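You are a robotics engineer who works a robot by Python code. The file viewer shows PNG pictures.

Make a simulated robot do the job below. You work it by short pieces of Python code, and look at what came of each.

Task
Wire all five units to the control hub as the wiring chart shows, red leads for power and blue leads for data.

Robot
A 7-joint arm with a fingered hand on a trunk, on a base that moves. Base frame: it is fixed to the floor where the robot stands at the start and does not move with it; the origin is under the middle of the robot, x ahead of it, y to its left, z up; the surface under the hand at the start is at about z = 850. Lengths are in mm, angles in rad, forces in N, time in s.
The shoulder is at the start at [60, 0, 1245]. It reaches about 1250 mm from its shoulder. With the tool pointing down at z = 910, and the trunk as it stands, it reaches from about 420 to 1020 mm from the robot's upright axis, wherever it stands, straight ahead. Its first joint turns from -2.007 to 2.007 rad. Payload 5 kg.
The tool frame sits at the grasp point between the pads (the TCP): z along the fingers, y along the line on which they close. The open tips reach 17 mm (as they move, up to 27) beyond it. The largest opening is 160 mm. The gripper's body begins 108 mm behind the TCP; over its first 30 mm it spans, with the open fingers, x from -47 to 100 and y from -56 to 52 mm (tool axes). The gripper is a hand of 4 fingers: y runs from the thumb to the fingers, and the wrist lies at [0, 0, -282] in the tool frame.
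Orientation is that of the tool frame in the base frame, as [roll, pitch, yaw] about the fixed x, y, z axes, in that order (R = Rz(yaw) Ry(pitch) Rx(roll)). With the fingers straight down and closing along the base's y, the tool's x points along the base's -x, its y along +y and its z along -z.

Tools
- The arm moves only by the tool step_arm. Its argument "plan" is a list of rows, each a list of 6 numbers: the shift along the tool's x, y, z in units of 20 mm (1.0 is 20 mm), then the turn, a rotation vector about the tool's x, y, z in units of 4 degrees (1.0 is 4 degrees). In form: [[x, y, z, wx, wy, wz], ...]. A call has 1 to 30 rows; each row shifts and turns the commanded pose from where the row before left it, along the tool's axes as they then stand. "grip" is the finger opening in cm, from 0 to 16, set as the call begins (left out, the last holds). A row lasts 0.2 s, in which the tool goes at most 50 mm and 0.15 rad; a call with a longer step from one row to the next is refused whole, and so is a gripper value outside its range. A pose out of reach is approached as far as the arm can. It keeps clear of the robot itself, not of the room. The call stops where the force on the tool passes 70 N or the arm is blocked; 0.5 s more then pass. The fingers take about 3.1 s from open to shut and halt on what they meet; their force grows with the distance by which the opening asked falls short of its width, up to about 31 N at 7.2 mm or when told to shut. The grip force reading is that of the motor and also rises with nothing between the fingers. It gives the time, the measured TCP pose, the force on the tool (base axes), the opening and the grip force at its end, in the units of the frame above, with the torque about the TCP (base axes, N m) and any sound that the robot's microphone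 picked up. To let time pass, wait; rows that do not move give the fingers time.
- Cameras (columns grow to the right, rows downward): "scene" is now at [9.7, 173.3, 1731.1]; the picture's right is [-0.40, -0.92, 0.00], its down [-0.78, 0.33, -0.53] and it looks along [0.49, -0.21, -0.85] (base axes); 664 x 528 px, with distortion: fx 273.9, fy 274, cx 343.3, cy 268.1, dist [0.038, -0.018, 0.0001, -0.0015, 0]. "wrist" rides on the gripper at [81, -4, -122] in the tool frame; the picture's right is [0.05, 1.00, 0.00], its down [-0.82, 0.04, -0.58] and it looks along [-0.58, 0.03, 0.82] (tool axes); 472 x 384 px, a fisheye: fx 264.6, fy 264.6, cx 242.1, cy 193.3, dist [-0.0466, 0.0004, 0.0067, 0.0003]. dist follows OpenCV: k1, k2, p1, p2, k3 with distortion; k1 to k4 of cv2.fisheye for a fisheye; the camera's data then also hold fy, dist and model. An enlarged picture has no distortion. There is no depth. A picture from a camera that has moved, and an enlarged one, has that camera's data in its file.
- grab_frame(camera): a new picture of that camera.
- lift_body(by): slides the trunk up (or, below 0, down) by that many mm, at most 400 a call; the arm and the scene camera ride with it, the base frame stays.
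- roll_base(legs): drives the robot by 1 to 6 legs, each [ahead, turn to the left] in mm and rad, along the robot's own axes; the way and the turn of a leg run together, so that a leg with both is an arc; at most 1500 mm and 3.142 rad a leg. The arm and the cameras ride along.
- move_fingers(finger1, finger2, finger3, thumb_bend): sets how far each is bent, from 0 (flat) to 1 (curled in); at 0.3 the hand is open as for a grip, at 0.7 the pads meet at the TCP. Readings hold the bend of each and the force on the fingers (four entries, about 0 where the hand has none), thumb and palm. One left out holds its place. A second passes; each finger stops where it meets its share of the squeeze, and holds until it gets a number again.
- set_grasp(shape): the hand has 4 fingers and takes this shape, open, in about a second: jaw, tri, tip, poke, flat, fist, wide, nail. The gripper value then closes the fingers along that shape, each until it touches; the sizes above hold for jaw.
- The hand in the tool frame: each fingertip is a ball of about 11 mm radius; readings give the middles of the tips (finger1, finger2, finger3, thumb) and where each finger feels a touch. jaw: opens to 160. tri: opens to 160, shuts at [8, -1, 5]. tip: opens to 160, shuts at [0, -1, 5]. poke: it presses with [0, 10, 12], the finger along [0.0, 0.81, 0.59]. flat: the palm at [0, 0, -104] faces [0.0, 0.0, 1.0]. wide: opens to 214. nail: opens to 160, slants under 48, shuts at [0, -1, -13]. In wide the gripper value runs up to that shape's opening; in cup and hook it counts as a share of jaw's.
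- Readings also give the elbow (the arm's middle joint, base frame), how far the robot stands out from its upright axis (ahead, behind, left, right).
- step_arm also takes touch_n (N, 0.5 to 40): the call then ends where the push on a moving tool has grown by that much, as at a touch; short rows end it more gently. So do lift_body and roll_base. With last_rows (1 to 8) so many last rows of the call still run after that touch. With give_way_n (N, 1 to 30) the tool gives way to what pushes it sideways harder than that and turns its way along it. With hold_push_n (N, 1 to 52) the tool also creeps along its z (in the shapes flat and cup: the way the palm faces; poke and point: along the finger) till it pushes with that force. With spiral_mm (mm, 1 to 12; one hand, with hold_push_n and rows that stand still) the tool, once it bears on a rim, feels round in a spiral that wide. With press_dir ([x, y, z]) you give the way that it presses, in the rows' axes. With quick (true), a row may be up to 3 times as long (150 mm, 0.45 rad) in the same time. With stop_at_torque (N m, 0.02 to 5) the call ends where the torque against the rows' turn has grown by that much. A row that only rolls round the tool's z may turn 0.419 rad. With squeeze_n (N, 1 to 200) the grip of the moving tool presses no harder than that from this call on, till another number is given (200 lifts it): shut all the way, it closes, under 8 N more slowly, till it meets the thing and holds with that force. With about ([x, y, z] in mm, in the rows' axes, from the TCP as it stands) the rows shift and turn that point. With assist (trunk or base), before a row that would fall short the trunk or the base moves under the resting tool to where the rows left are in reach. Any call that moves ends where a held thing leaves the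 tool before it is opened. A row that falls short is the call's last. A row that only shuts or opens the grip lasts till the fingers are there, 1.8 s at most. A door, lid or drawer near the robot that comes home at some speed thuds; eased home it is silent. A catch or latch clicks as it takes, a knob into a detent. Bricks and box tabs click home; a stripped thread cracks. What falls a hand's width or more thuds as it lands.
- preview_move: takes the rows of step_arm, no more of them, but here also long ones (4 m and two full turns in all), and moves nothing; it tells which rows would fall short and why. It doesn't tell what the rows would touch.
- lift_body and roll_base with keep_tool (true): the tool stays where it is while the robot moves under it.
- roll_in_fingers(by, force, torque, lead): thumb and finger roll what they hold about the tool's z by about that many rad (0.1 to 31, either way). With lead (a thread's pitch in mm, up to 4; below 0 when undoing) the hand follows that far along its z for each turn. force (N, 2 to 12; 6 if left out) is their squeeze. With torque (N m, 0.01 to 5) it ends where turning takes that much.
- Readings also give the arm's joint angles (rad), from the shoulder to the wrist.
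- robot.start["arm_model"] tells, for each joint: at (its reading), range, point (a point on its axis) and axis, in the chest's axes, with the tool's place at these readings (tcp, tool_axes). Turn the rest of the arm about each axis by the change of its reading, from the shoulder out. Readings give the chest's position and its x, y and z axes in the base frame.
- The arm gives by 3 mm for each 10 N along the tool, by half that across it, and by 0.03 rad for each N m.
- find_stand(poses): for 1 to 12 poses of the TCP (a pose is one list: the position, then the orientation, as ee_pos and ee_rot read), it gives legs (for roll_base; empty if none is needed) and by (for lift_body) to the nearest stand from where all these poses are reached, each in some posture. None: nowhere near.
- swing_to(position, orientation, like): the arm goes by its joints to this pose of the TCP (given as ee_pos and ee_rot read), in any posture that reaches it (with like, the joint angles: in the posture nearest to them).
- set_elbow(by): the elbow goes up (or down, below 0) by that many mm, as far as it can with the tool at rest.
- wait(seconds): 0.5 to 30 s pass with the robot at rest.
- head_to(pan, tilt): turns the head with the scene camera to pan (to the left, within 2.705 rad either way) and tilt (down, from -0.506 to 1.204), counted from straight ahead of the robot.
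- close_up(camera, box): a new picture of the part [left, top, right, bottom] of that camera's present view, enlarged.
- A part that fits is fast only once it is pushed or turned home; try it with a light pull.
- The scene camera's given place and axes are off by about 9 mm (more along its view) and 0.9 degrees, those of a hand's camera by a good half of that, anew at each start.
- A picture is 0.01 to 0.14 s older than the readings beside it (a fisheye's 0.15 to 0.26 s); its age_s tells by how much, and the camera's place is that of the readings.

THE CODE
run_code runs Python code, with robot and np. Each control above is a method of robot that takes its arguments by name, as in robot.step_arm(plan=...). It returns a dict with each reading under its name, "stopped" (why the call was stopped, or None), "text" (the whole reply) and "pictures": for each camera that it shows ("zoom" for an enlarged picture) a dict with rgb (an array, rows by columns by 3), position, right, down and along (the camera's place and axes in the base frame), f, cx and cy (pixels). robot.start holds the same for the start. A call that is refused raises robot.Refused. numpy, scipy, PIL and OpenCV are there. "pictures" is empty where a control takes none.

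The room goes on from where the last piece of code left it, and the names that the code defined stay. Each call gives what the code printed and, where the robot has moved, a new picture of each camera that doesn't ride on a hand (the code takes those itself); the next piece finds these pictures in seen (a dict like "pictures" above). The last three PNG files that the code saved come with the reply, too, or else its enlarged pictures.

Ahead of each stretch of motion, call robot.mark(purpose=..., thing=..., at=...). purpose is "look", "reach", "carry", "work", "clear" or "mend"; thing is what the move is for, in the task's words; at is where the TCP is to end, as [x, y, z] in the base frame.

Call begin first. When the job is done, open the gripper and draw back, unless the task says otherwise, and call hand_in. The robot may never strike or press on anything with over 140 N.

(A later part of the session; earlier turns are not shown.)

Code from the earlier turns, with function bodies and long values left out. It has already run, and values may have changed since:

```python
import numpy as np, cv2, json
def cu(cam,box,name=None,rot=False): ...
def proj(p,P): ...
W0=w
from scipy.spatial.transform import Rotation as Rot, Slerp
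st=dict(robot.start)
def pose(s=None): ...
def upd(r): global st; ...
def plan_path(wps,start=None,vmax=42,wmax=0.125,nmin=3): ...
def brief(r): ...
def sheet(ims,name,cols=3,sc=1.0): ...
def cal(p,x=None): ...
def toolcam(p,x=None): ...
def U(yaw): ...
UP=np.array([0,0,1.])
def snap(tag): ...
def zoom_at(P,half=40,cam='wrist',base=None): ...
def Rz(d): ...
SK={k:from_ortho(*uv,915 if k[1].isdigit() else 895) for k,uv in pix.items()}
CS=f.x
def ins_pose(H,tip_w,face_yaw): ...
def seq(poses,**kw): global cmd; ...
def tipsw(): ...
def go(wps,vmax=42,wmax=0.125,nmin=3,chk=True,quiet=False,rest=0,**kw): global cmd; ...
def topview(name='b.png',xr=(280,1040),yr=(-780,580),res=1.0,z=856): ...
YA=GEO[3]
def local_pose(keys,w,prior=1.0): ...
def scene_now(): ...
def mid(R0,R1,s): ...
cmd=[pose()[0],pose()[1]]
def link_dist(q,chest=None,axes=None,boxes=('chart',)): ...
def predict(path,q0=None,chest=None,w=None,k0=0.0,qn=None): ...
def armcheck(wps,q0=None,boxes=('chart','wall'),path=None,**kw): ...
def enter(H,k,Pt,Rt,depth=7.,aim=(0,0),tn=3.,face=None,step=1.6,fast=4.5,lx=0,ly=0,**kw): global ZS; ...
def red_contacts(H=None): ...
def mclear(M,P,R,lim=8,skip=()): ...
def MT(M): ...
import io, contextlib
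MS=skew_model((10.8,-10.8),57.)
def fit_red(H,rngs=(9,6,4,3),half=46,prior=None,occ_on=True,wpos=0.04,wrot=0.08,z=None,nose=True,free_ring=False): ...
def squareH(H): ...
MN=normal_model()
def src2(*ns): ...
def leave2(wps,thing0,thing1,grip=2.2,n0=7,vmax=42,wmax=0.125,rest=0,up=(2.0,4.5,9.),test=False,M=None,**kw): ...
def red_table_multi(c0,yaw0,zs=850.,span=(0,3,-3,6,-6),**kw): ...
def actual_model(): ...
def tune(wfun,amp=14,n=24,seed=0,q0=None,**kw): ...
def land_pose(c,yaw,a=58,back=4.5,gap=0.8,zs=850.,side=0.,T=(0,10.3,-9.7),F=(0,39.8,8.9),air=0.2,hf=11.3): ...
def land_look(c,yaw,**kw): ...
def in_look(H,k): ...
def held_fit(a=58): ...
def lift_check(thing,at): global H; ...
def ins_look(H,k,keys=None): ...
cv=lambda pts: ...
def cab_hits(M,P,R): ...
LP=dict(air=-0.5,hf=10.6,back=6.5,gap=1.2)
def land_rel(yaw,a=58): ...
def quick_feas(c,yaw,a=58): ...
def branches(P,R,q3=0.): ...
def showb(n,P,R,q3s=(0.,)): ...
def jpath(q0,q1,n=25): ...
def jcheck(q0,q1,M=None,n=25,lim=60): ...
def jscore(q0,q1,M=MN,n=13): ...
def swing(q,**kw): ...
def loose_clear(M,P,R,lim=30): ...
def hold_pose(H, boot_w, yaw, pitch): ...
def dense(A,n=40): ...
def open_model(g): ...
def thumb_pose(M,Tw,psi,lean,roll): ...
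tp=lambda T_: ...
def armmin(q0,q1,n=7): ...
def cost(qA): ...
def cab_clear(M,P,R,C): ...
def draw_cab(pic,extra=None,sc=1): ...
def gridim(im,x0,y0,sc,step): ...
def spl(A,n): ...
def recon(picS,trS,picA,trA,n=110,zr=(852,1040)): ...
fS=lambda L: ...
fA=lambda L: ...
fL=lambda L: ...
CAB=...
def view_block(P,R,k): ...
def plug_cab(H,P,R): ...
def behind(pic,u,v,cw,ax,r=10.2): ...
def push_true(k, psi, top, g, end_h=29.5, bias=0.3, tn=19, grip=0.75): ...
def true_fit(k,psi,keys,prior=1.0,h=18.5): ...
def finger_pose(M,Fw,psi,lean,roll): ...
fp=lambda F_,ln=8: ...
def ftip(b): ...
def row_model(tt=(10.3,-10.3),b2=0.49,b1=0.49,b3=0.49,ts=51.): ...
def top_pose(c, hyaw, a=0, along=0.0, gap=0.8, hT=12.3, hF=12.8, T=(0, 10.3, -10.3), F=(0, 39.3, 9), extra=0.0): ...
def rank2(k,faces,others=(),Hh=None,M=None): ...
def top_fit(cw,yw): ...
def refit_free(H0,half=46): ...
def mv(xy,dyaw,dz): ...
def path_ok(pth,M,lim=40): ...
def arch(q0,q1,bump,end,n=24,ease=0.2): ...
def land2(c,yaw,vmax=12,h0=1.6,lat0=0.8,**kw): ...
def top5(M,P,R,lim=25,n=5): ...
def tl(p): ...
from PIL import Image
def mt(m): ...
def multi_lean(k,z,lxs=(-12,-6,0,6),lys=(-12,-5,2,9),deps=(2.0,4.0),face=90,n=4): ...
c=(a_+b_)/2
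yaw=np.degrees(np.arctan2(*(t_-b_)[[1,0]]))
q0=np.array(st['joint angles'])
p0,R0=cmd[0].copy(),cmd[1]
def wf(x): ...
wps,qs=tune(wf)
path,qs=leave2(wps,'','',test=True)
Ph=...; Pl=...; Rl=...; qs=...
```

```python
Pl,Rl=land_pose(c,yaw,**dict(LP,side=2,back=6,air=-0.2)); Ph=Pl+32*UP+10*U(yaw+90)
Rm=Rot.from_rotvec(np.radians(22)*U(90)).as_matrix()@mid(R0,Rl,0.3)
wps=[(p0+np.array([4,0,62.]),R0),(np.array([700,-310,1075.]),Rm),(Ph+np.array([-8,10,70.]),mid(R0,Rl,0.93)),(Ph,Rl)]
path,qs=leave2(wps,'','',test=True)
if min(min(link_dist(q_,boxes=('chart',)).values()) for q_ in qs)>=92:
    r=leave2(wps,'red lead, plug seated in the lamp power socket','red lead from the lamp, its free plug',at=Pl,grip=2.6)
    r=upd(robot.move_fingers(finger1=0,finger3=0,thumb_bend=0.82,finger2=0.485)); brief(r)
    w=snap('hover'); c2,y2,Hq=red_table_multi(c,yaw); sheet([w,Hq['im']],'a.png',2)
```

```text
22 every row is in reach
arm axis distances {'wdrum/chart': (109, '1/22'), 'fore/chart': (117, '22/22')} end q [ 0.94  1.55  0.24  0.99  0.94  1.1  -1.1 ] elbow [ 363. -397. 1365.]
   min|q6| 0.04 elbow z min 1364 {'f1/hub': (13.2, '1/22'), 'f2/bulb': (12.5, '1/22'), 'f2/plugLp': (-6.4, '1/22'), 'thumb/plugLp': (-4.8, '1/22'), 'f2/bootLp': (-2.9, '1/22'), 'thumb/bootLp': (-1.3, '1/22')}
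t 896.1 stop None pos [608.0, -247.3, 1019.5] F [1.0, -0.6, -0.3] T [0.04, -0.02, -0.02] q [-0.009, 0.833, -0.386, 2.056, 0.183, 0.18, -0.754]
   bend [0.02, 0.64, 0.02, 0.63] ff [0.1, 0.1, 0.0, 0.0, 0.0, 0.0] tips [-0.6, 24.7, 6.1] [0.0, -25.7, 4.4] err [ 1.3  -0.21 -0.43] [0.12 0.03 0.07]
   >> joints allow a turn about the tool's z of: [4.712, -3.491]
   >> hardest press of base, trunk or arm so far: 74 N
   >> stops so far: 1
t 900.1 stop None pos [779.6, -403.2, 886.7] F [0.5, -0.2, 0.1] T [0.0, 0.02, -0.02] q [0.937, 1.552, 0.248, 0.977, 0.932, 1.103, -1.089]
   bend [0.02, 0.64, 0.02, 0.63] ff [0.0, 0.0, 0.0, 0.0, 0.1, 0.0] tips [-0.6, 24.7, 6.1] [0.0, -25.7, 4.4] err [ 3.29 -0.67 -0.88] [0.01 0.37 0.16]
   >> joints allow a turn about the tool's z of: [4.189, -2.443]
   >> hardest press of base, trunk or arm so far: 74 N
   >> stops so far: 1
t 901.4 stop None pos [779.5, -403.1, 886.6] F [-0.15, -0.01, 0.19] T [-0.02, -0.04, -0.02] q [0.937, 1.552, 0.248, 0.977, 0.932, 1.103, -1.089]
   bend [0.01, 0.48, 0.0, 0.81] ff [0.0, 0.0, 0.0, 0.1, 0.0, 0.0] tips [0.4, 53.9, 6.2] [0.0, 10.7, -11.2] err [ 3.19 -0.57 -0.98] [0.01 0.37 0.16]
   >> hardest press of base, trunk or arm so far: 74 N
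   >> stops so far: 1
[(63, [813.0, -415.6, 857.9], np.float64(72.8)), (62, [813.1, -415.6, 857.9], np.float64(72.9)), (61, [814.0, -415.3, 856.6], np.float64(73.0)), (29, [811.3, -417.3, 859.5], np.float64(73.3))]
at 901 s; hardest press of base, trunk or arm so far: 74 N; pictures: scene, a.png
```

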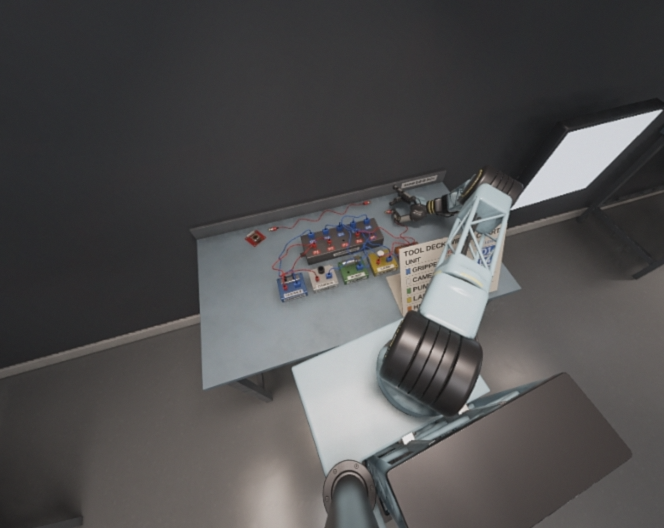

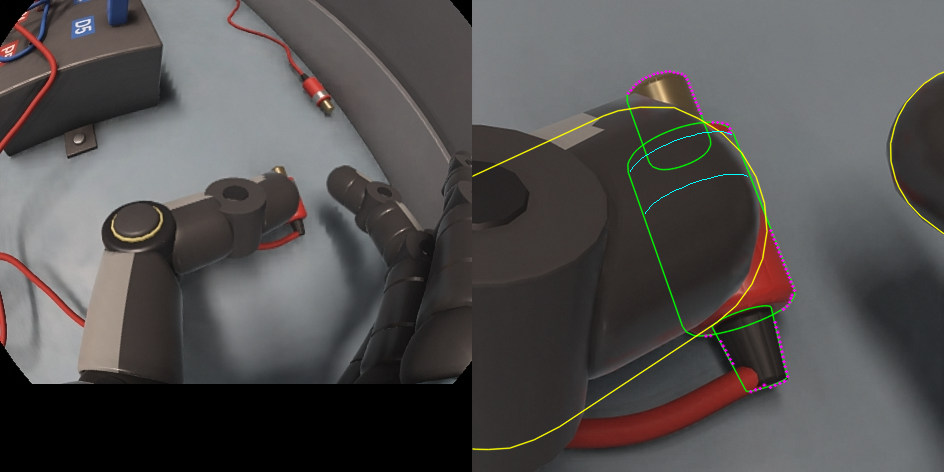

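```python
s=scene_now()
za=zoom_at(np.array([700,-170,915.]),24,cam='scene',base=s); zb=zoom_at(np.array([570,-130,900.]),24,cam='scene',base=s)
def ann(z,keys):
    q=cal(z,CS); im=np.asarray(z['rgb']).astype(np.uint8).copy()
    for k in keys:
        u_,v_=proj(q,SK[k])[0]; cv2.circle(im,(int(u_),int(v_)),3,(0,255,0),1)
    return im
Image.fromarray(np.hstack([ann(za,['P3','P4','P5']),ann(zb,['Up','Lp'])])).save('a.png')
T=topview('b.png',xr=(440,1000),yr=(-520,300),res=0.7,z=900)
```

```text
at 901 s; hardest press of base, trunk or arm so far: 74 N; pictures: a.png, b.png
```

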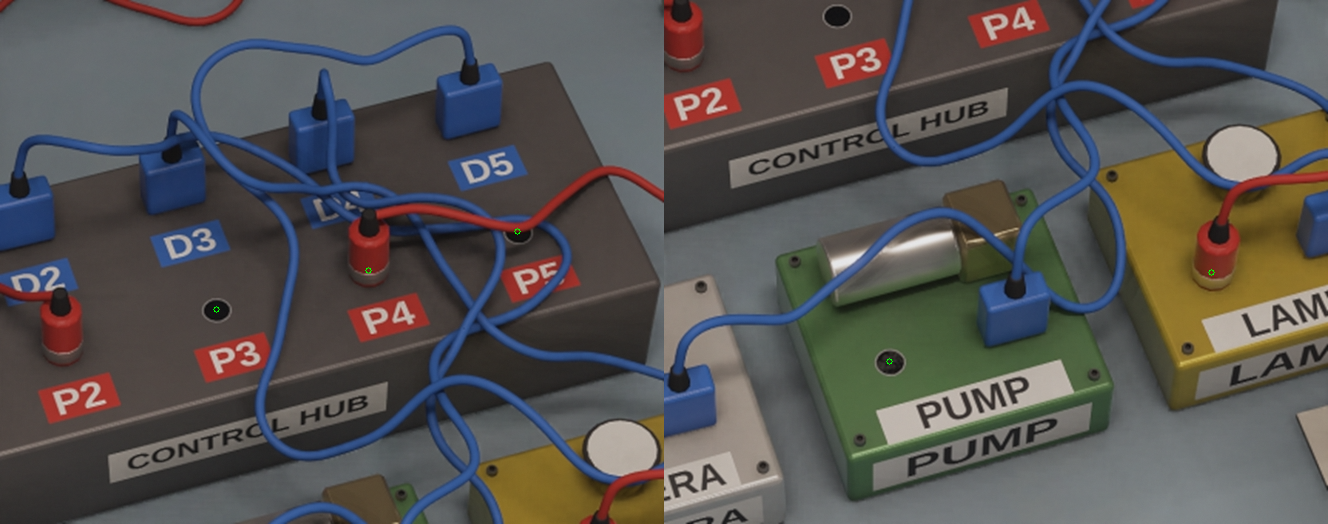

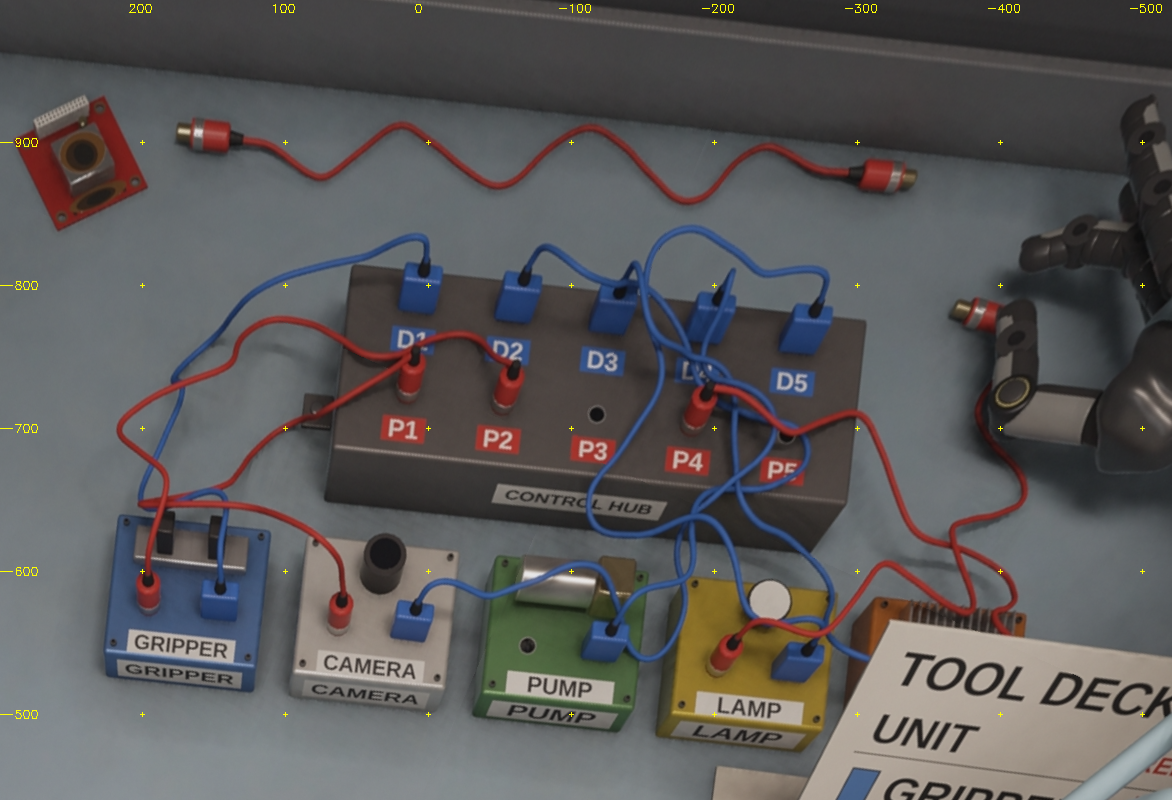

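```python
c,yaw=c2,y2
Pl,Rl=land_pose(c,yaw,**dict(LP,side=2,back=6,air=-0.2)); print(armcheck(None,path=[(Pl,Rl)])[-1])
r=land2(c,yaw,**dict(LP,side=2,back=6,air=-0.2))
c4,y4=land_look(c,yaw)
```

```text
arm axis distances {'fore/chart': (101, '1/1')} end q [ 0.93  1.61  0.26  0.93  0.96  1.06 -1.09] elbow [ 365. -392. 1334.]
[ 0.93  1.61  0.26  0.93  0.96  1.06 -1.09]
T [  0.   10.7 -11.2] F [ 0.  38.5  9.2] clearance {'f2/table': 4.8, 'f3/table': 9.7, 'thumb/table': -1.1, 'palm/table': 6.2}
t 902.9 stop None pos [788.1, -402.0, 858.2] F [-1.1, 1.5, 4.6] T [-0.05, 0.16, -0.07] q [0.956, 1.611, 0.29, 0.958, 0.974, 1.042, -1.168]
   bend [0.01, 0.48, 0.0, 0.81] ff [0.0, 0.0, 0.1, 0.1, 0.0, 0.0] tips [0.4, 53.9, 6.2] [0.0, 10.7, -11.2] err [ 2.04 -0.19  1.65] [-0.11  0.34  0.16]
   >> joints allow a turn about the tool's z of: [4.189, -2.269]
   >> hardest press of base, trunk or arm so far: 74 N
   >> stops so far: 1
t 903.4 stop None pos [787.0, -402.1, 855.9] F [-3.7, 3.3, 9.0] T [-0.1, 0.34, -0.12] q [0.953, 1.614, 0.288, 0.951, 0.974, 1.042, -1.162]
   bend [0.01, 0.48, 0.0, 0.81] ff [0.0, 0.0, 0.0, 0.0, 0.1, 0.0] tips [0.4, 53.9, 6.2] [0.0, 10.7, -11.2] err [-0.39  0.16  2.27] [-0.13  0.53  0.11]
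   >> joints allow a turn about the tool's z of: [4.189, -2.269]
   >> hardest press of base, trunk or arm so far: 74 N
   >> stops so far: 1
nail over table 1.7 closed finger z 12.4 tips z [73.3 18.4 22.3 14. ]
red: c [-3.03 27.26  7.34] tip [10.01 18.49 26.4 ] axis [ 0.53 -0.35  0.77] med 0.28 [62, 41, 29] [16, 25] ring 
   lying at [ 812.03 -415.4   857.57] yaw 73.4 pitch -0.3
1 along -8.5 lat -23.1 up 10.8
3 along -6.8 lat 23.2 up 6.4
at 903 s; hardest press of base, trunk or arm so far: 74 N; pictures: scene, a.png
```

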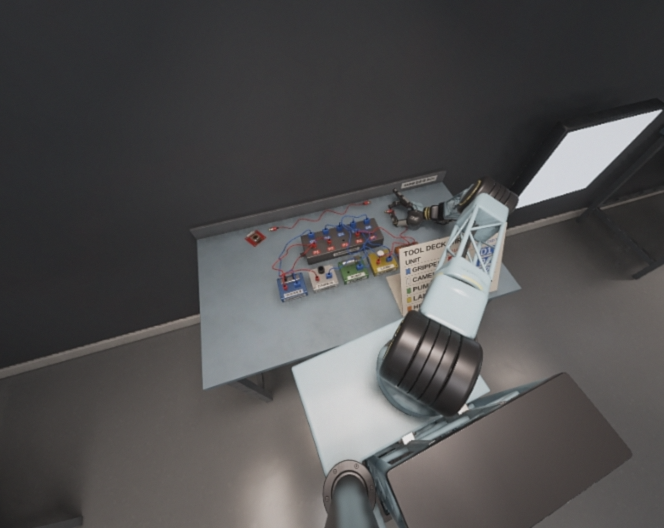

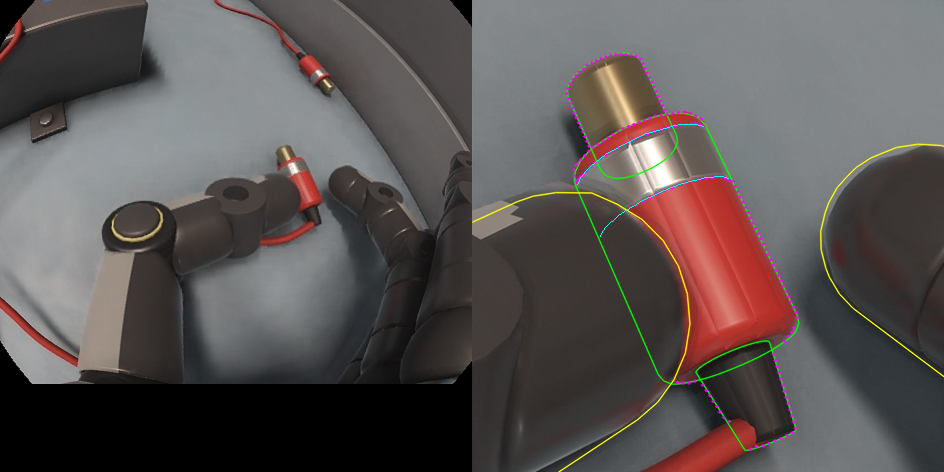

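```python
piv=np.array([753,-414,852.]); dR=Rot.from_rotvec(np.radians(1.4)*U(y4)).as_matrix()
test=dR@(tipsw()[1]-piv)+piv-tipsw()[1]; print(test)
if test[2]>0: dR=dR.T
r=seq([(piv+mid(np.eye(3),dR,0.5)@(cmd[0]-piv)+0.3*UP,mid(np.eye(3),dR,0.5)@cmd[1]),(piv+dR@(cmd[0]-piv)+0.5*UP,dR@cmd[1])])
P,R=pose(); print('closed finger z',(P+R@np.array([0,38.5,9.2]))[2]-850,'tips z',tipsw()[:,2]-850)
for i in (1,3): d=tipsw()[i]-c4; print(i,'along %.1f lat %.1f up %.1f'%(d@U(y4),d@U(y4+90),d[2]))
```

```text
[ 0.36 -0.11 -1.96]
t 904.1 stop None pos [788.3, -403.0, 855.2] F [-3.0, 1.1, 9.3] T [-0.09, 0.29, -0.07] q [0.942, 1.613, 0.278, 0.939, 0.967, 1.049, -1.127]
   bend [0.0, 0.48, 0.0, 0.81] ff [0.0, 0.1, 0.0, 0.0, 0.1, 0.0] tips [0.4, 53.9, 6.2] [0.5, 10.8, -11.2] err [ 0.89 -0.74  1.8 ] [-0.16  0.65  0.2 ]
   >> joints allow a turn about the tool's z of: [4.189, -2.269]
   >> hardest press of base, trunk or arm so far: 74 N
   >> stops so far: 1
closed finger z 10.711795787879055 tips z [69.93 16.39 18.9  13.63]
1 along -8.9 lat -24.9 up 8.8
3 along -7.0 lat 21.4 up 6.1
at 904 s; hardest press of base, trunk or arm so far: 74 N; pictures: scene
```

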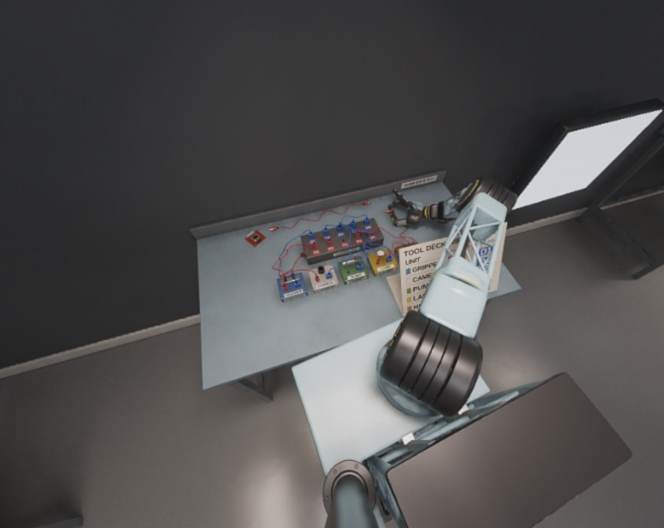

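```python
r=upd(robot.move_fingers(finger2=0.66)); brief(r)
w=snap('grip'); H=held_fit(); sheet([w,H['im']],'a.png',2)
```

```text
t 905.3 stop None pos [787.9, -404.2, 857.8] F [-2.39, 0.76, 9.46] T [-0.13, 0.1, -0.08] q [0.946, 1.613, 0.279, 0.942, 0.967, 1.049, -1.136]
   bend [0.0, 0.55, 0.0, 0.79] ff [0.0, 6.3, 0.0, 0.0, 5.9, 0.0] tips [0.2, 39.5, 8.7] [-0.3, 9.4, -7.2] err [ 0.49 -1.94  4.4 ] [-0.32  0.18  0.22]
   >> touch: [-, [-2.0, 31.2, 5.7], -, [-0.3, 15.0, -0.3]]
   >> hardest press of base, trunk or arm so far: 74 N
   >> stops so far: 1
inl 114 c [-0.7  21.66  7.21] tip [12.38 10.87 25.17] a 58.0 side -3.9
contact (off-centre deg, axial deg, dist) [(15.3, 1.7, 9.1), (12.7, 16.8, 8.9)] forces 6.3 5.9 span 34.0 opening 105.0
   offset d 4.3 back 5.6
at 905 s; hardest press of base, trunk or arm so far: 74 N; pictures: scene, a.png
```

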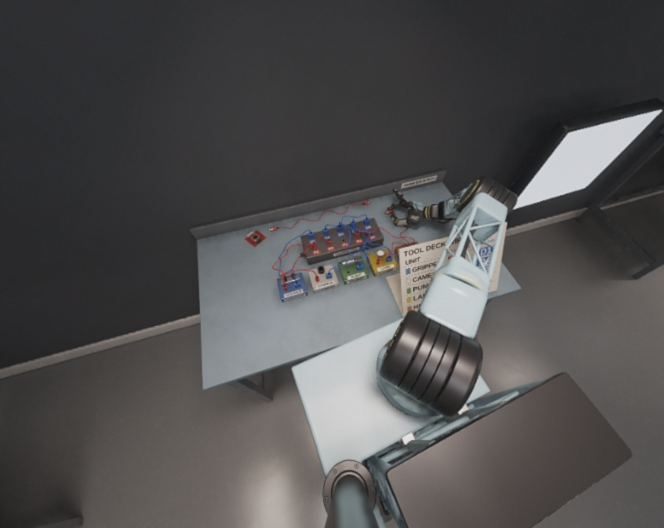

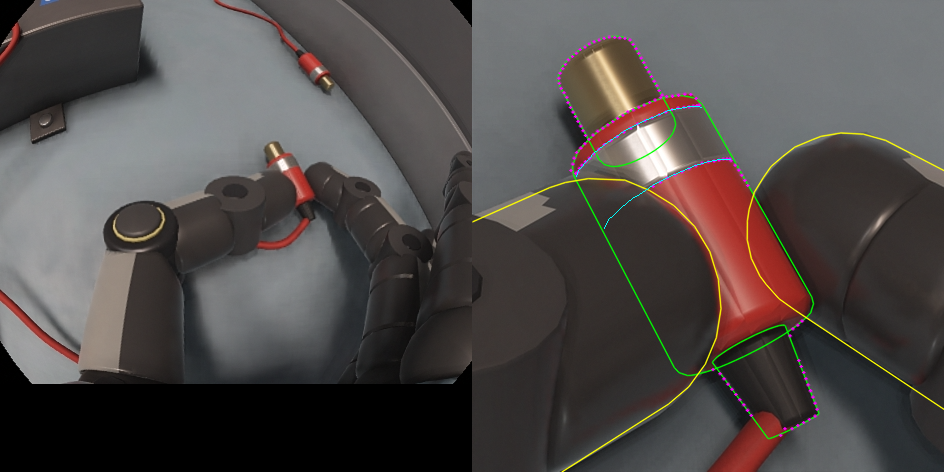

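```python
lift_check('red lead from the lamp, free plug to hub socket P3',SK['P3']+30*UP)
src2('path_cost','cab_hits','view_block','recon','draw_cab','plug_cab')
print({k:len(v) for k,v in CAB.items()} if isinstance(CAB,dict) else len(CAB))
```

```text
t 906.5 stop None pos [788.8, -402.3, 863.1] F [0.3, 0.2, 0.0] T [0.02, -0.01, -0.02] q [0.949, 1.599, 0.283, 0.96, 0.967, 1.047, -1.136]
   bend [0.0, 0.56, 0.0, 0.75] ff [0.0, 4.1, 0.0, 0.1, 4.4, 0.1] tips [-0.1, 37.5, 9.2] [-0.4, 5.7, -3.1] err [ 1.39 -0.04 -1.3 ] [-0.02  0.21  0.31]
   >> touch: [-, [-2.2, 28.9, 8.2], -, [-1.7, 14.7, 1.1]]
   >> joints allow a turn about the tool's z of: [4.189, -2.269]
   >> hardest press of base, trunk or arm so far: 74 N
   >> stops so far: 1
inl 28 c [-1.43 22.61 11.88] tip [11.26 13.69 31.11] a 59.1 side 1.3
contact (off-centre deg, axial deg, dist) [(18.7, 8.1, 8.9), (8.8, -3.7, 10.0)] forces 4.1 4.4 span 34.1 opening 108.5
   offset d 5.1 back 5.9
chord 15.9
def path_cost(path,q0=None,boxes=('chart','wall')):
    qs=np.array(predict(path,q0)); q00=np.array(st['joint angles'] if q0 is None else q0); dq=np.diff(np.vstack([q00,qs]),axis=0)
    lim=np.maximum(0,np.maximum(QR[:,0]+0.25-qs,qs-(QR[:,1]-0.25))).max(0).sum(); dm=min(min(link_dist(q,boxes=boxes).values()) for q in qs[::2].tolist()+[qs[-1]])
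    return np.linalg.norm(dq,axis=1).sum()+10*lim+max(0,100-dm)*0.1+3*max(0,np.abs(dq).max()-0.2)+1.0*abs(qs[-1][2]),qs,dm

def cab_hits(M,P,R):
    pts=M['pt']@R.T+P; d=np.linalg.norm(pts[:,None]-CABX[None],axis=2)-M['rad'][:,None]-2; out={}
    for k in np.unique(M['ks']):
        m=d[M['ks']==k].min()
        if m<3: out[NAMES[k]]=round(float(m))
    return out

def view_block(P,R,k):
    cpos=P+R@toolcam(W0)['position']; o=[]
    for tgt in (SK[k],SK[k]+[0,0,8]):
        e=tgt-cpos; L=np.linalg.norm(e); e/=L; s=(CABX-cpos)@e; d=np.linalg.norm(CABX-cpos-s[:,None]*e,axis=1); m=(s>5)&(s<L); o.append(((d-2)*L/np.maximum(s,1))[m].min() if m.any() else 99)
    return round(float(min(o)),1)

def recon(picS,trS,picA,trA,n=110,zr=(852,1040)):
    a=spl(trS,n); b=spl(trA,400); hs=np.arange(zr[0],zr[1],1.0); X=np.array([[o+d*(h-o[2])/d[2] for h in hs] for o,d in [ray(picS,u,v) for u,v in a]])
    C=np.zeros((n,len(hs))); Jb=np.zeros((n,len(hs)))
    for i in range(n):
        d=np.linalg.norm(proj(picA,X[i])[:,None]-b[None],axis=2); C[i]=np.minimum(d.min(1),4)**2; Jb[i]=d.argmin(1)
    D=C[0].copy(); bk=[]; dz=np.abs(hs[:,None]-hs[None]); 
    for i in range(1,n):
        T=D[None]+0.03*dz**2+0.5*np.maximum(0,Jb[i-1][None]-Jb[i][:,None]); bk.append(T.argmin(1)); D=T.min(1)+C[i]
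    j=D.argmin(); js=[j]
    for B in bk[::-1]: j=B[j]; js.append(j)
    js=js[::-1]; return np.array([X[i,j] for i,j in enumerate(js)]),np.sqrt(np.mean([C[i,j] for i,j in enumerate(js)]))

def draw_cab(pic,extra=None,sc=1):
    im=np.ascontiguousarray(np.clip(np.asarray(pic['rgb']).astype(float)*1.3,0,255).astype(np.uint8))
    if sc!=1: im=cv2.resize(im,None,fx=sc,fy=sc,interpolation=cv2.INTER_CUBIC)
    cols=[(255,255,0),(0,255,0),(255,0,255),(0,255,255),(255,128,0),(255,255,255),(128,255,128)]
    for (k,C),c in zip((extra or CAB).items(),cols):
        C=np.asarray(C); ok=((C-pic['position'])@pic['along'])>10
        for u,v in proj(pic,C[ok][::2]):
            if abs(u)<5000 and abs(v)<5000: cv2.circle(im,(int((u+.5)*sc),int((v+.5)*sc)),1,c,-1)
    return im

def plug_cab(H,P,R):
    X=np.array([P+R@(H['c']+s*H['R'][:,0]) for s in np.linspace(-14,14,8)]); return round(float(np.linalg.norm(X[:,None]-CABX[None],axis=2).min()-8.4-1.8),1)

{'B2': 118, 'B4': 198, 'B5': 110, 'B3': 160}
at 906 s; hardest press of base, trunk or arm so far: 74 N; pictures: scene, a.png
```

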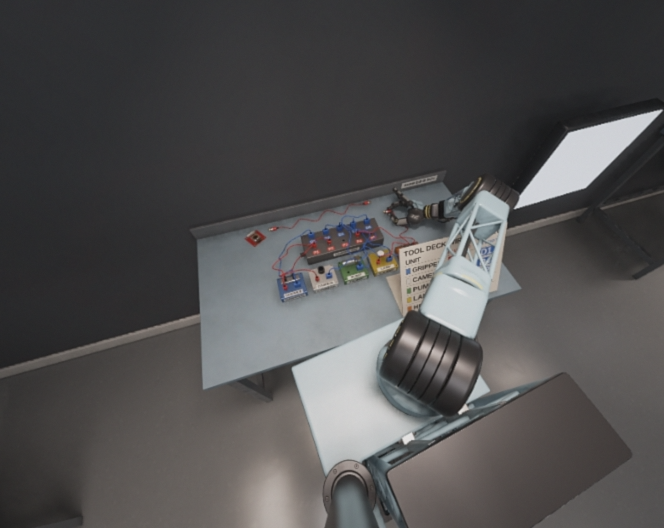

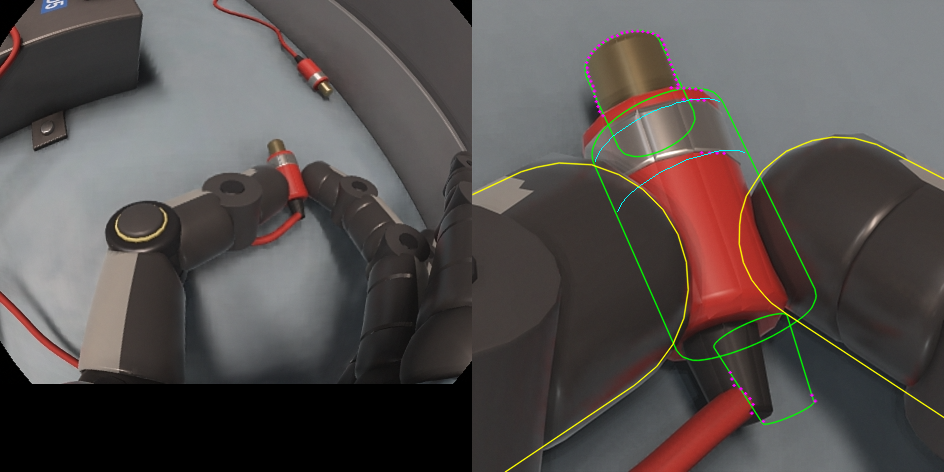

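```python
r=upd(robot.move_fingers(finger2=0.66)); brief(r)
def wide_fit(H0,nose=True):
    best_=None; u,v=proj(toolcam(W0),H0['c'])[0]; half=48; z=cu('wrist',[int(u-half),int(v-half),int(u-half)+2*half,int(v-half)+2*half])
    for dy in (0,2,4):
        for rz in (0,-7,7,-13,13):
            for dn in (0,-2):
                R_=H0['R']@Rot.from_rotvec(np.radians([0,0,rz])).as_matrix()
                with contextlib.redirect_stdout(io.StringIO()):
                    try: Hf=fit_red(dict(c=H0['c']+H0['R']@[0,dy,dn],R=R_),rngs=(12,7,4,3),z=z,nose=nose)
                    except Exception: continue
                if best_ is None or Hf['inl']>best_['inl']: best_=Hf
    Hf=squareH(best_); Rp=MS['Q'].T@Hf['R']; print('inl %.0f'%Hf['inl'],'c',Hf['c'],'tip',Hf['tip'],'a %.1f side %.1f'%(np.degrees(np.arctan2(Rp[2,0],Rp[0,0])),np.degrees(np.arcsin(Rp[1,0])))); red_contacts(Hf); return Hf
w=snap('g'); H=wide_fit(H); sheet([w,H['im']],'a.png',2)
```

```text
t 907.3 stop None pos [788.9, -402.7, 863.1] F [0.04, -0.07, -0.22] T [-0.01, -0.02, 0.01] q [0.949, 1.6, 0.283, 0.958, 0.965, 1.049, -1.136]
   bend [0.0, 0.57, 0.0, 0.78] ff [0.0, 6.5, 0.0, 0.1, 6.6, 0.1] tips [-0.1, 34.0, 10.0] [-0.3, 4.2, -4.0] err [ 1.49 -0.44 -1.3 ] [-0.02  0.21  0.31]
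   >> touch: [-, [-2.1, 26.9, 8.3], -, [-1.7, 13.1, -1.1]]
   >> hardest press of base, trunk or arm so far: 74 N
   >> stops so far: 1
inl 105 c [-1.56 17.59 11.04] tip [10.76 10.47 31.23] a 59.9 side 6.0
contact (off-centre deg, axial deg, dist) [(18.8, -2.6, 7.6), (4.1, -5.4, 9.5)] forces 6.5 6.6 span 32.9 opening 110.1
   offset d 5.1 back 6.3
at 907 s; hardest press of base, trunk or arm so far: 74 N; pictures: scene, a.png
```

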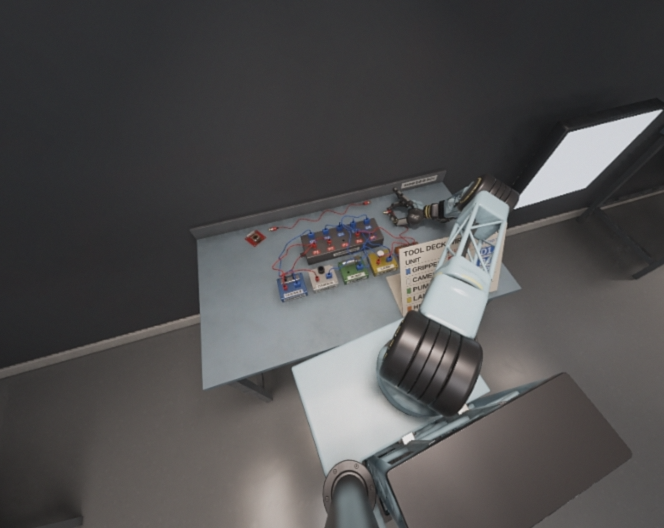

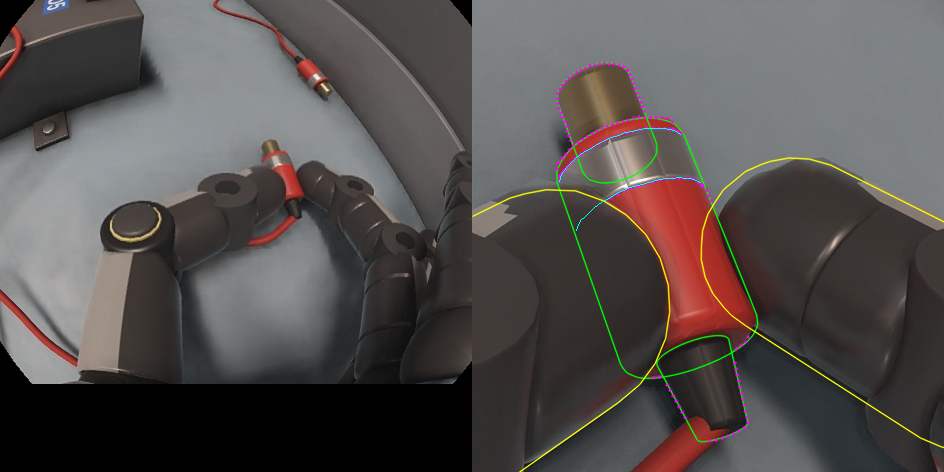

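```python
p0,R0=cmd[0].copy(),cmd[1]; Mh=actual_model(); out=[]
for FACE in (80,90):
    Pi,Ri=ins_pose(H,SK['P3']+12*UP,FACE)
    def wf(x):
        e_=Rot.from_rotvec(np.radians(x[0])*U(0)+np.radians(x[1])*U(90)).as_matrix()
        return [(p0+np.array([-12,4,95.]),mid(R0,Ri,0.14)),(np.array([655,-275,1060.]),e_@mid(R0,Ri,0.6)),(Pi+np.array([-38,-12,78.]),mid(R0,Ri,0.96)),(Pi+30*UP,Ri),(Pi,Ri)]
    wps,qs=tune(wf,vmax=34,wmax=0.11); pth=plan_path(wps,vmax=34,wmax=0.11); path_ok(pth,Mh,lim=25); print(FACE,len(pth),[cab_hits(Mh,*p_) for p_ in pth[-6:]],mclear(MT(Mh),*ins_pose(H,SK['P3']-5*UP,FACE),lim=20),cab_hits(Mh,*ins_pose(H,SK['P3']-5*UP,FACE))); out.append(wps)
s=scene_now(); za=zoom_at(np.array([690,-170,915.]),30,cam='scene',base=s); Image.fromarray(draw_cab(cal(za,CS))).save('a.png')
```

```text
cost 3.24 x [5.2 4.2] end q [ 0.03  1.    0.1   2.01  1.31 -0.65 -1.31] arm dist 112 plain cost 3.72
arm axis distances {'fore/chart': (112, '1/19')} end q [ 0.03  1.    0.1   2.01  1.31 -0.65 -1.31] elbow [ 502.   -8. 1631.]
  max dq 0.16 max step 33 mm 0.11 rad {'f2/table': (22.3, '1/19'), 'thumb/table': (20.0, '1/19')}
80 19 [{}, {}, {}, {}, {}, {}] {'f2/hub': 10.2, 'thumb/hub': 12.5, 'f1/bootD2': 13.5} {'f1': 0}
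cost 3.18 x [-0.4 10.9] end q [-0.05  0.98 -0.02  2.07  1.02 -0.55 -1.16] arm dist 111 plain cost 3.89
arm axis distances {'fore/chart': (111, '1/20')} end q [-0.05  0.98 -0.02  2.07  1.02 -0.55 -1.16] elbow [ 498.   20. 1637.]
  max dq 0.16 max step 32 mm 0.10 rad {'f2/table': (22.1, '1/20'), 'thumb/table': (19.7, '1/20')}
90 20 [{}, {}, {}, {}, {}, {}] {'f2/hub': 10.2, 'thumb/hub': 12.5, 'f1/bootD2': 9.8} {'thumb': 3}
at 907 s; hardest press of base, trunk or arm so far: 74 N; pictures: a.png
```

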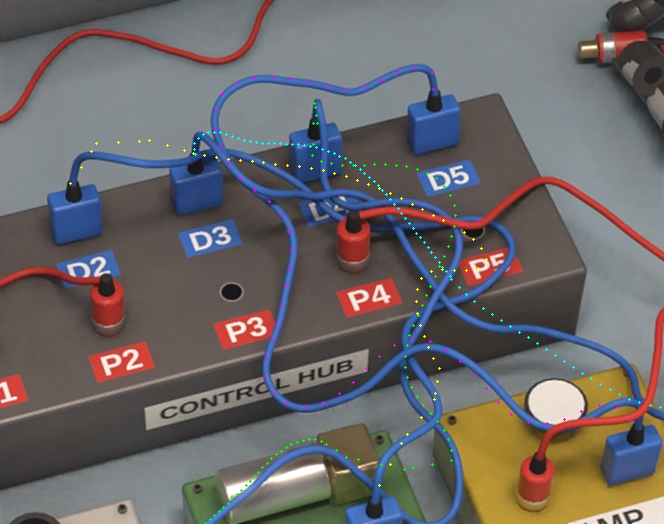

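```python
FACE=80; wps=out[0]
r=go(wps,vmax=34,wmax=0.11,rest=2)
H,Pt,Rt=ins_look(H,'P3',keys=['P3'])
```

```text
t 911.6 stop None pos [684.5, -108.2, 951.9] F [-0.15, -0.04, -0.54] T [0.02, -0.03, -0.02] q [0.017, 0.991, 0.089, 2.012, 1.312, -0.627, -1.314]
   bend [0.0, 0.58, 0.0, 0.78] ff [0.1, 6.3, 0.0, 0.0, 6.3, 0.0] tips [-0.1, 34.0, 10.0] [-0.3, 4.2, -4.0] err [1.48 0.37 0.74] [ 0.53  0.18 -0.01]
   >> touch: [-, [-2.2, 26.2, 8.1], -, [-1.7, 12.9, 1.2]]
   >> joints allow a turn about the tool's z of: [4.887, -5.061]
   >> hardest press of base, trunk or arm so far: 74 N
   >> stops so far: 1
inl 93 c [-1.42 17.12 11.13] tip [10.8   9.2  31.08] a 60.3 side 4.1
contact (off-centre deg, axial deg, dist) [(18.1, -0.5, 8.3), (10.0, 4.0, 10.2)] forces 6.3 6.3 span 32.9 opening 110.3
   offset d 5.1 back 6.6
P3 [-0.07 -2.39  0.  ] 0.26 60 2.5 True
TIP-SOCKET (hub axes) [-0.41  0.14 11.52] axis deg [-2.18  0.03] face 80.1 true-read [-0.51 -0.38 -0.86]
at 912 s; hardest press of base, trunk or arm so far: 74 N; pictures: scene, a.png
```

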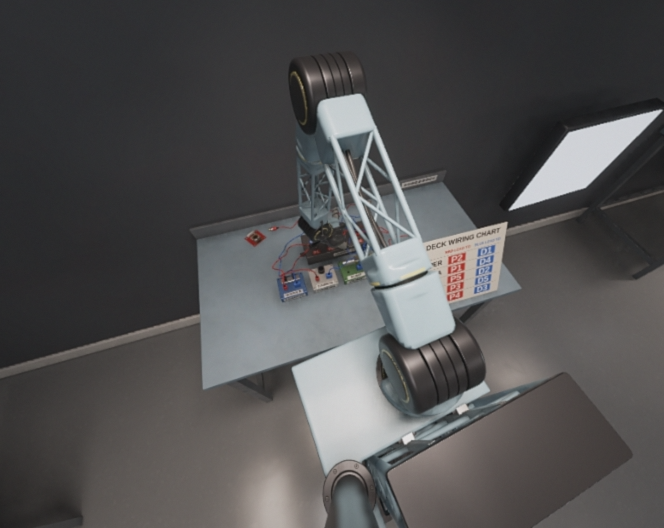

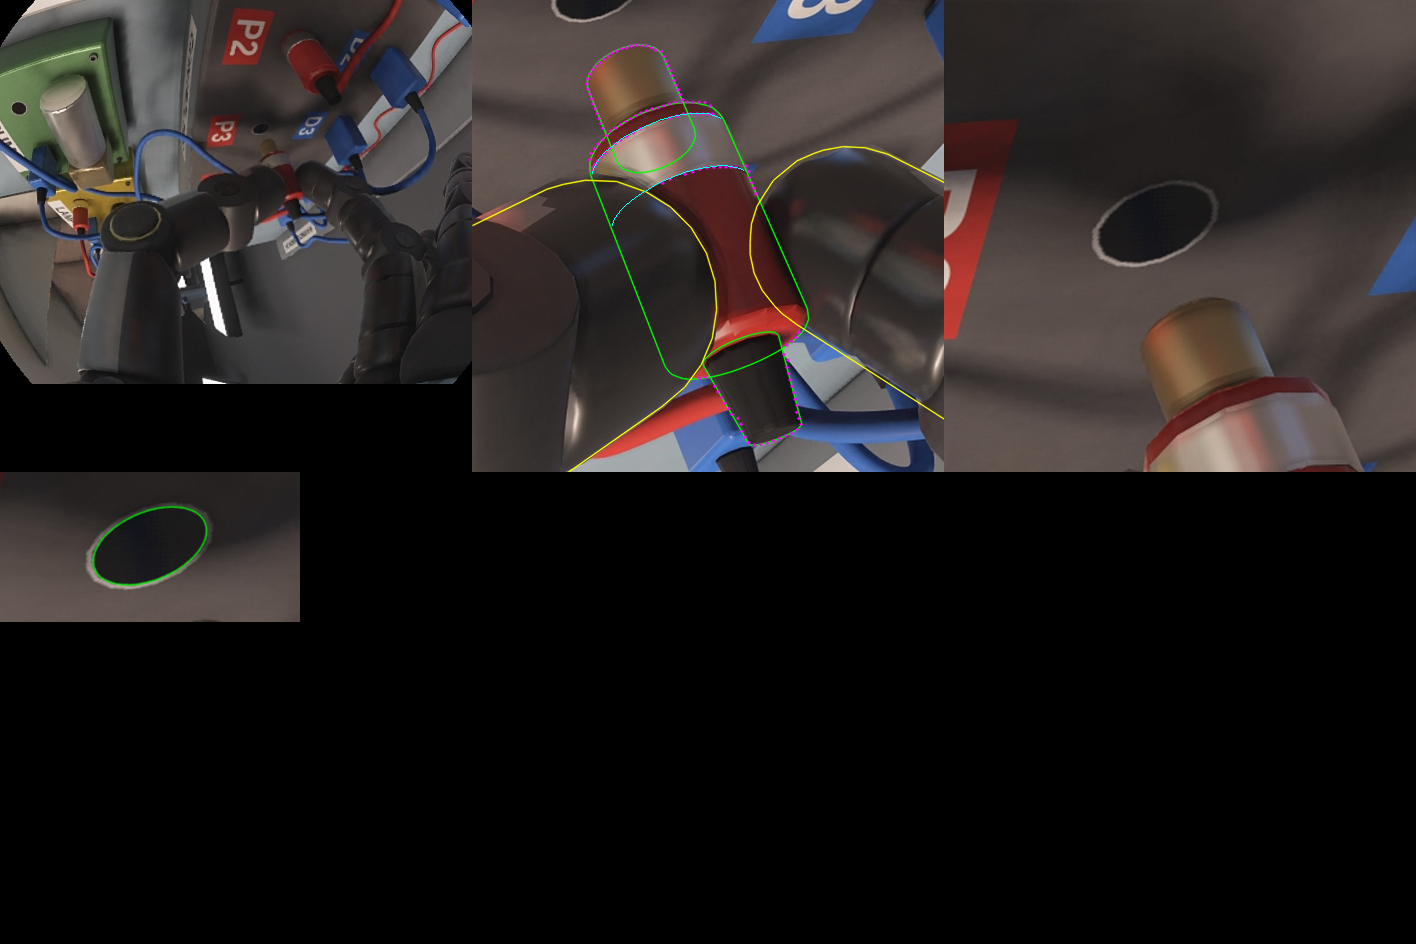

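```python
w=snap('x'); Pt,Rt,ims=local_pose(['P3','Up'],w,prior=0.5); print((Pt+Rt@H['tip']-SK['P3'])@Rz(YA),Pt-pose()[0])
robot.mark(purpose='work',thing='red lead from the lamp, plug into hub socket P3',at=ins_pose(H,SK['P3']-5*UP,FACE)[0].round().tolist())
r=enter(H,'P3',Pt,Rt,depth=5,aim=(0,0),tn=2.2,face=FACE,step=1.1)
Hs=in_look(H,'P3')
```

```text
P3 [-0.08 -2.38  0.  ] 0.25 60 2.5 True
[-0.4   0.14 11.52] [-0.5  -0.37 -0.85]
t 914.2 stop stopped in row 10: the force on the tool changed by as much as was asked; the commanded pose now lies on the row's line, as far along as the tool got pos [684.1, -109.7, 934.8] F [0.5, -0.6, 0.2] T [-0.03, -0.01, -0.02] q [0.019, 1.028, 0.089, 2.016, 1.213, -0.658, -1.197]
   bend [0.0, 0.58, 0.0, 0.78] ff [0.0, 5.9, 0.0, 0.0, 5.7, 0.1] tips [-0.1, 34.0, 10.0] [0.3, 4.1, -5.1] err [0. 0. 0.] [0.35 0.09 0.  ]
   >> touch: [-, [-2.1, 26.7, 8.2], -, [-2.4, 13.4, 0.4]]
   >> joints allow a turn about the tool's z of: [4.887, -5.061]
   >> hardest press of base, trunk or arm so far: 74 N
   >> stops so far: 1
   >> stopped in row 10: the force on the tool changed by as much as was asked; the commanded pose now lies on the row's line, as far along as the tool got
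depth about 4.8
inl 78 c [-1.77 17.34 11.11] tip [10.65  9.11 30.81] a 59.8 side 3.2
contact (off-centre deg, axial deg, dist) [(19.9, -0.1, 7.8), (13.4, -0.4, 11.1)] forces 5.9 5.7 span 33.5 opening 109.8
   offset d 5.9 back 6.5
tip rel socket [ 0.65 -1.07 -3.68] lean deg [ 0.65 -0.73]
at 914 s; hardest press of base, trunk or arm so far: 74 N; pictures: scene, a.png
```

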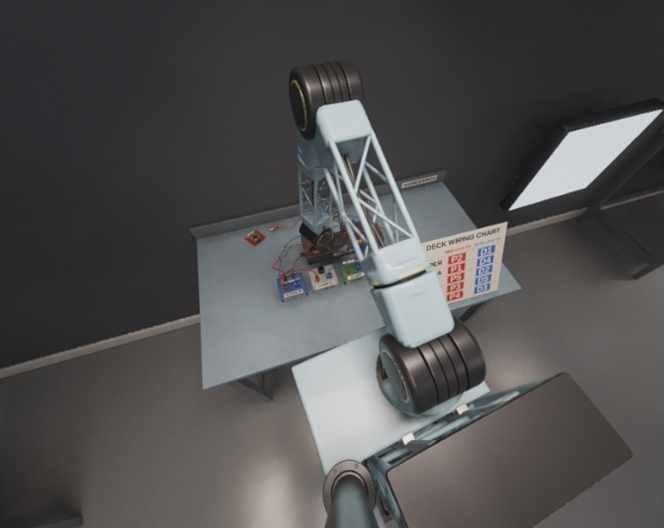

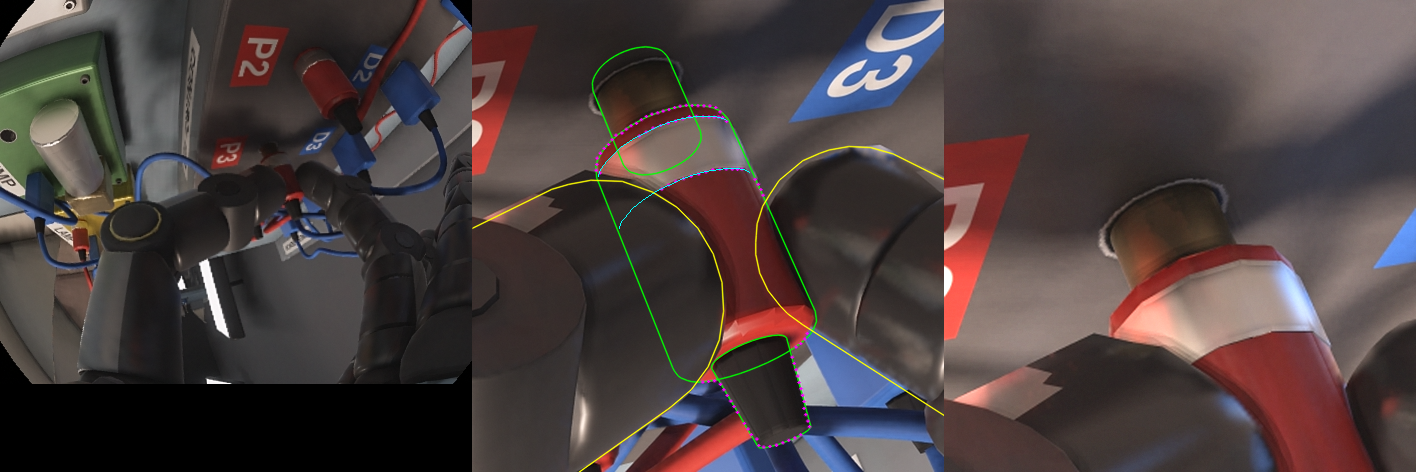

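```python
p0,Rc=cmd
r=seq([(p0-UP*1.1*i,Rc) for i in range(1,5)],touch_n=4.8)
Hs=in_look(Hs,'P3')
```

```text
t 915.4 stop None pos [682.8, -109.0, 931.3] F [0.7, -0.6, 5.4] T [-0.02, -0.11, 0.01] q [0.017, 1.035, 0.089, 2.014, 1.203, -0.663, -1.183]
   bend [0.0, 0.58, 0.0, 0.79] ff [0.0, 6.5, 0.1, 0.0, 5.7, 0.0] tips [-0.1, 34.0, 10.0] [-0.1, 4.6, -4.8] err [-1.3  0.7  0.9] [ 0.27 -0.05  0.03]
   >> touch: [-, [-1.7, 26.9, 8.4], -, [-2.5, 13.4, -0.1]]
   >> joints allow a turn about the tool's z of: [4.887, -5.061]
   >> hardest press of base, trunk or arm so far: 74 N
   >> stops so far: 1
inl 79 c [-2.15 17.68 10.57] tip [ 9.86  9.24 30.44] a 60.9 side 2.9
contact (off-centre deg, axial deg, dist) [(17.6, 2.8, 7.5), (12.5, -2.2, 10.3)] forces 6.5 5.7 span 32.9 opening 109.5
   offset d 5.6 back 6.0
tip rel socket [-0.66 -0.88 -6.39] lean deg [0.95 0.4 ]
at 915 s; hardest press of base, trunk or arm so far: 74 N; pictures: scene, a.png
```

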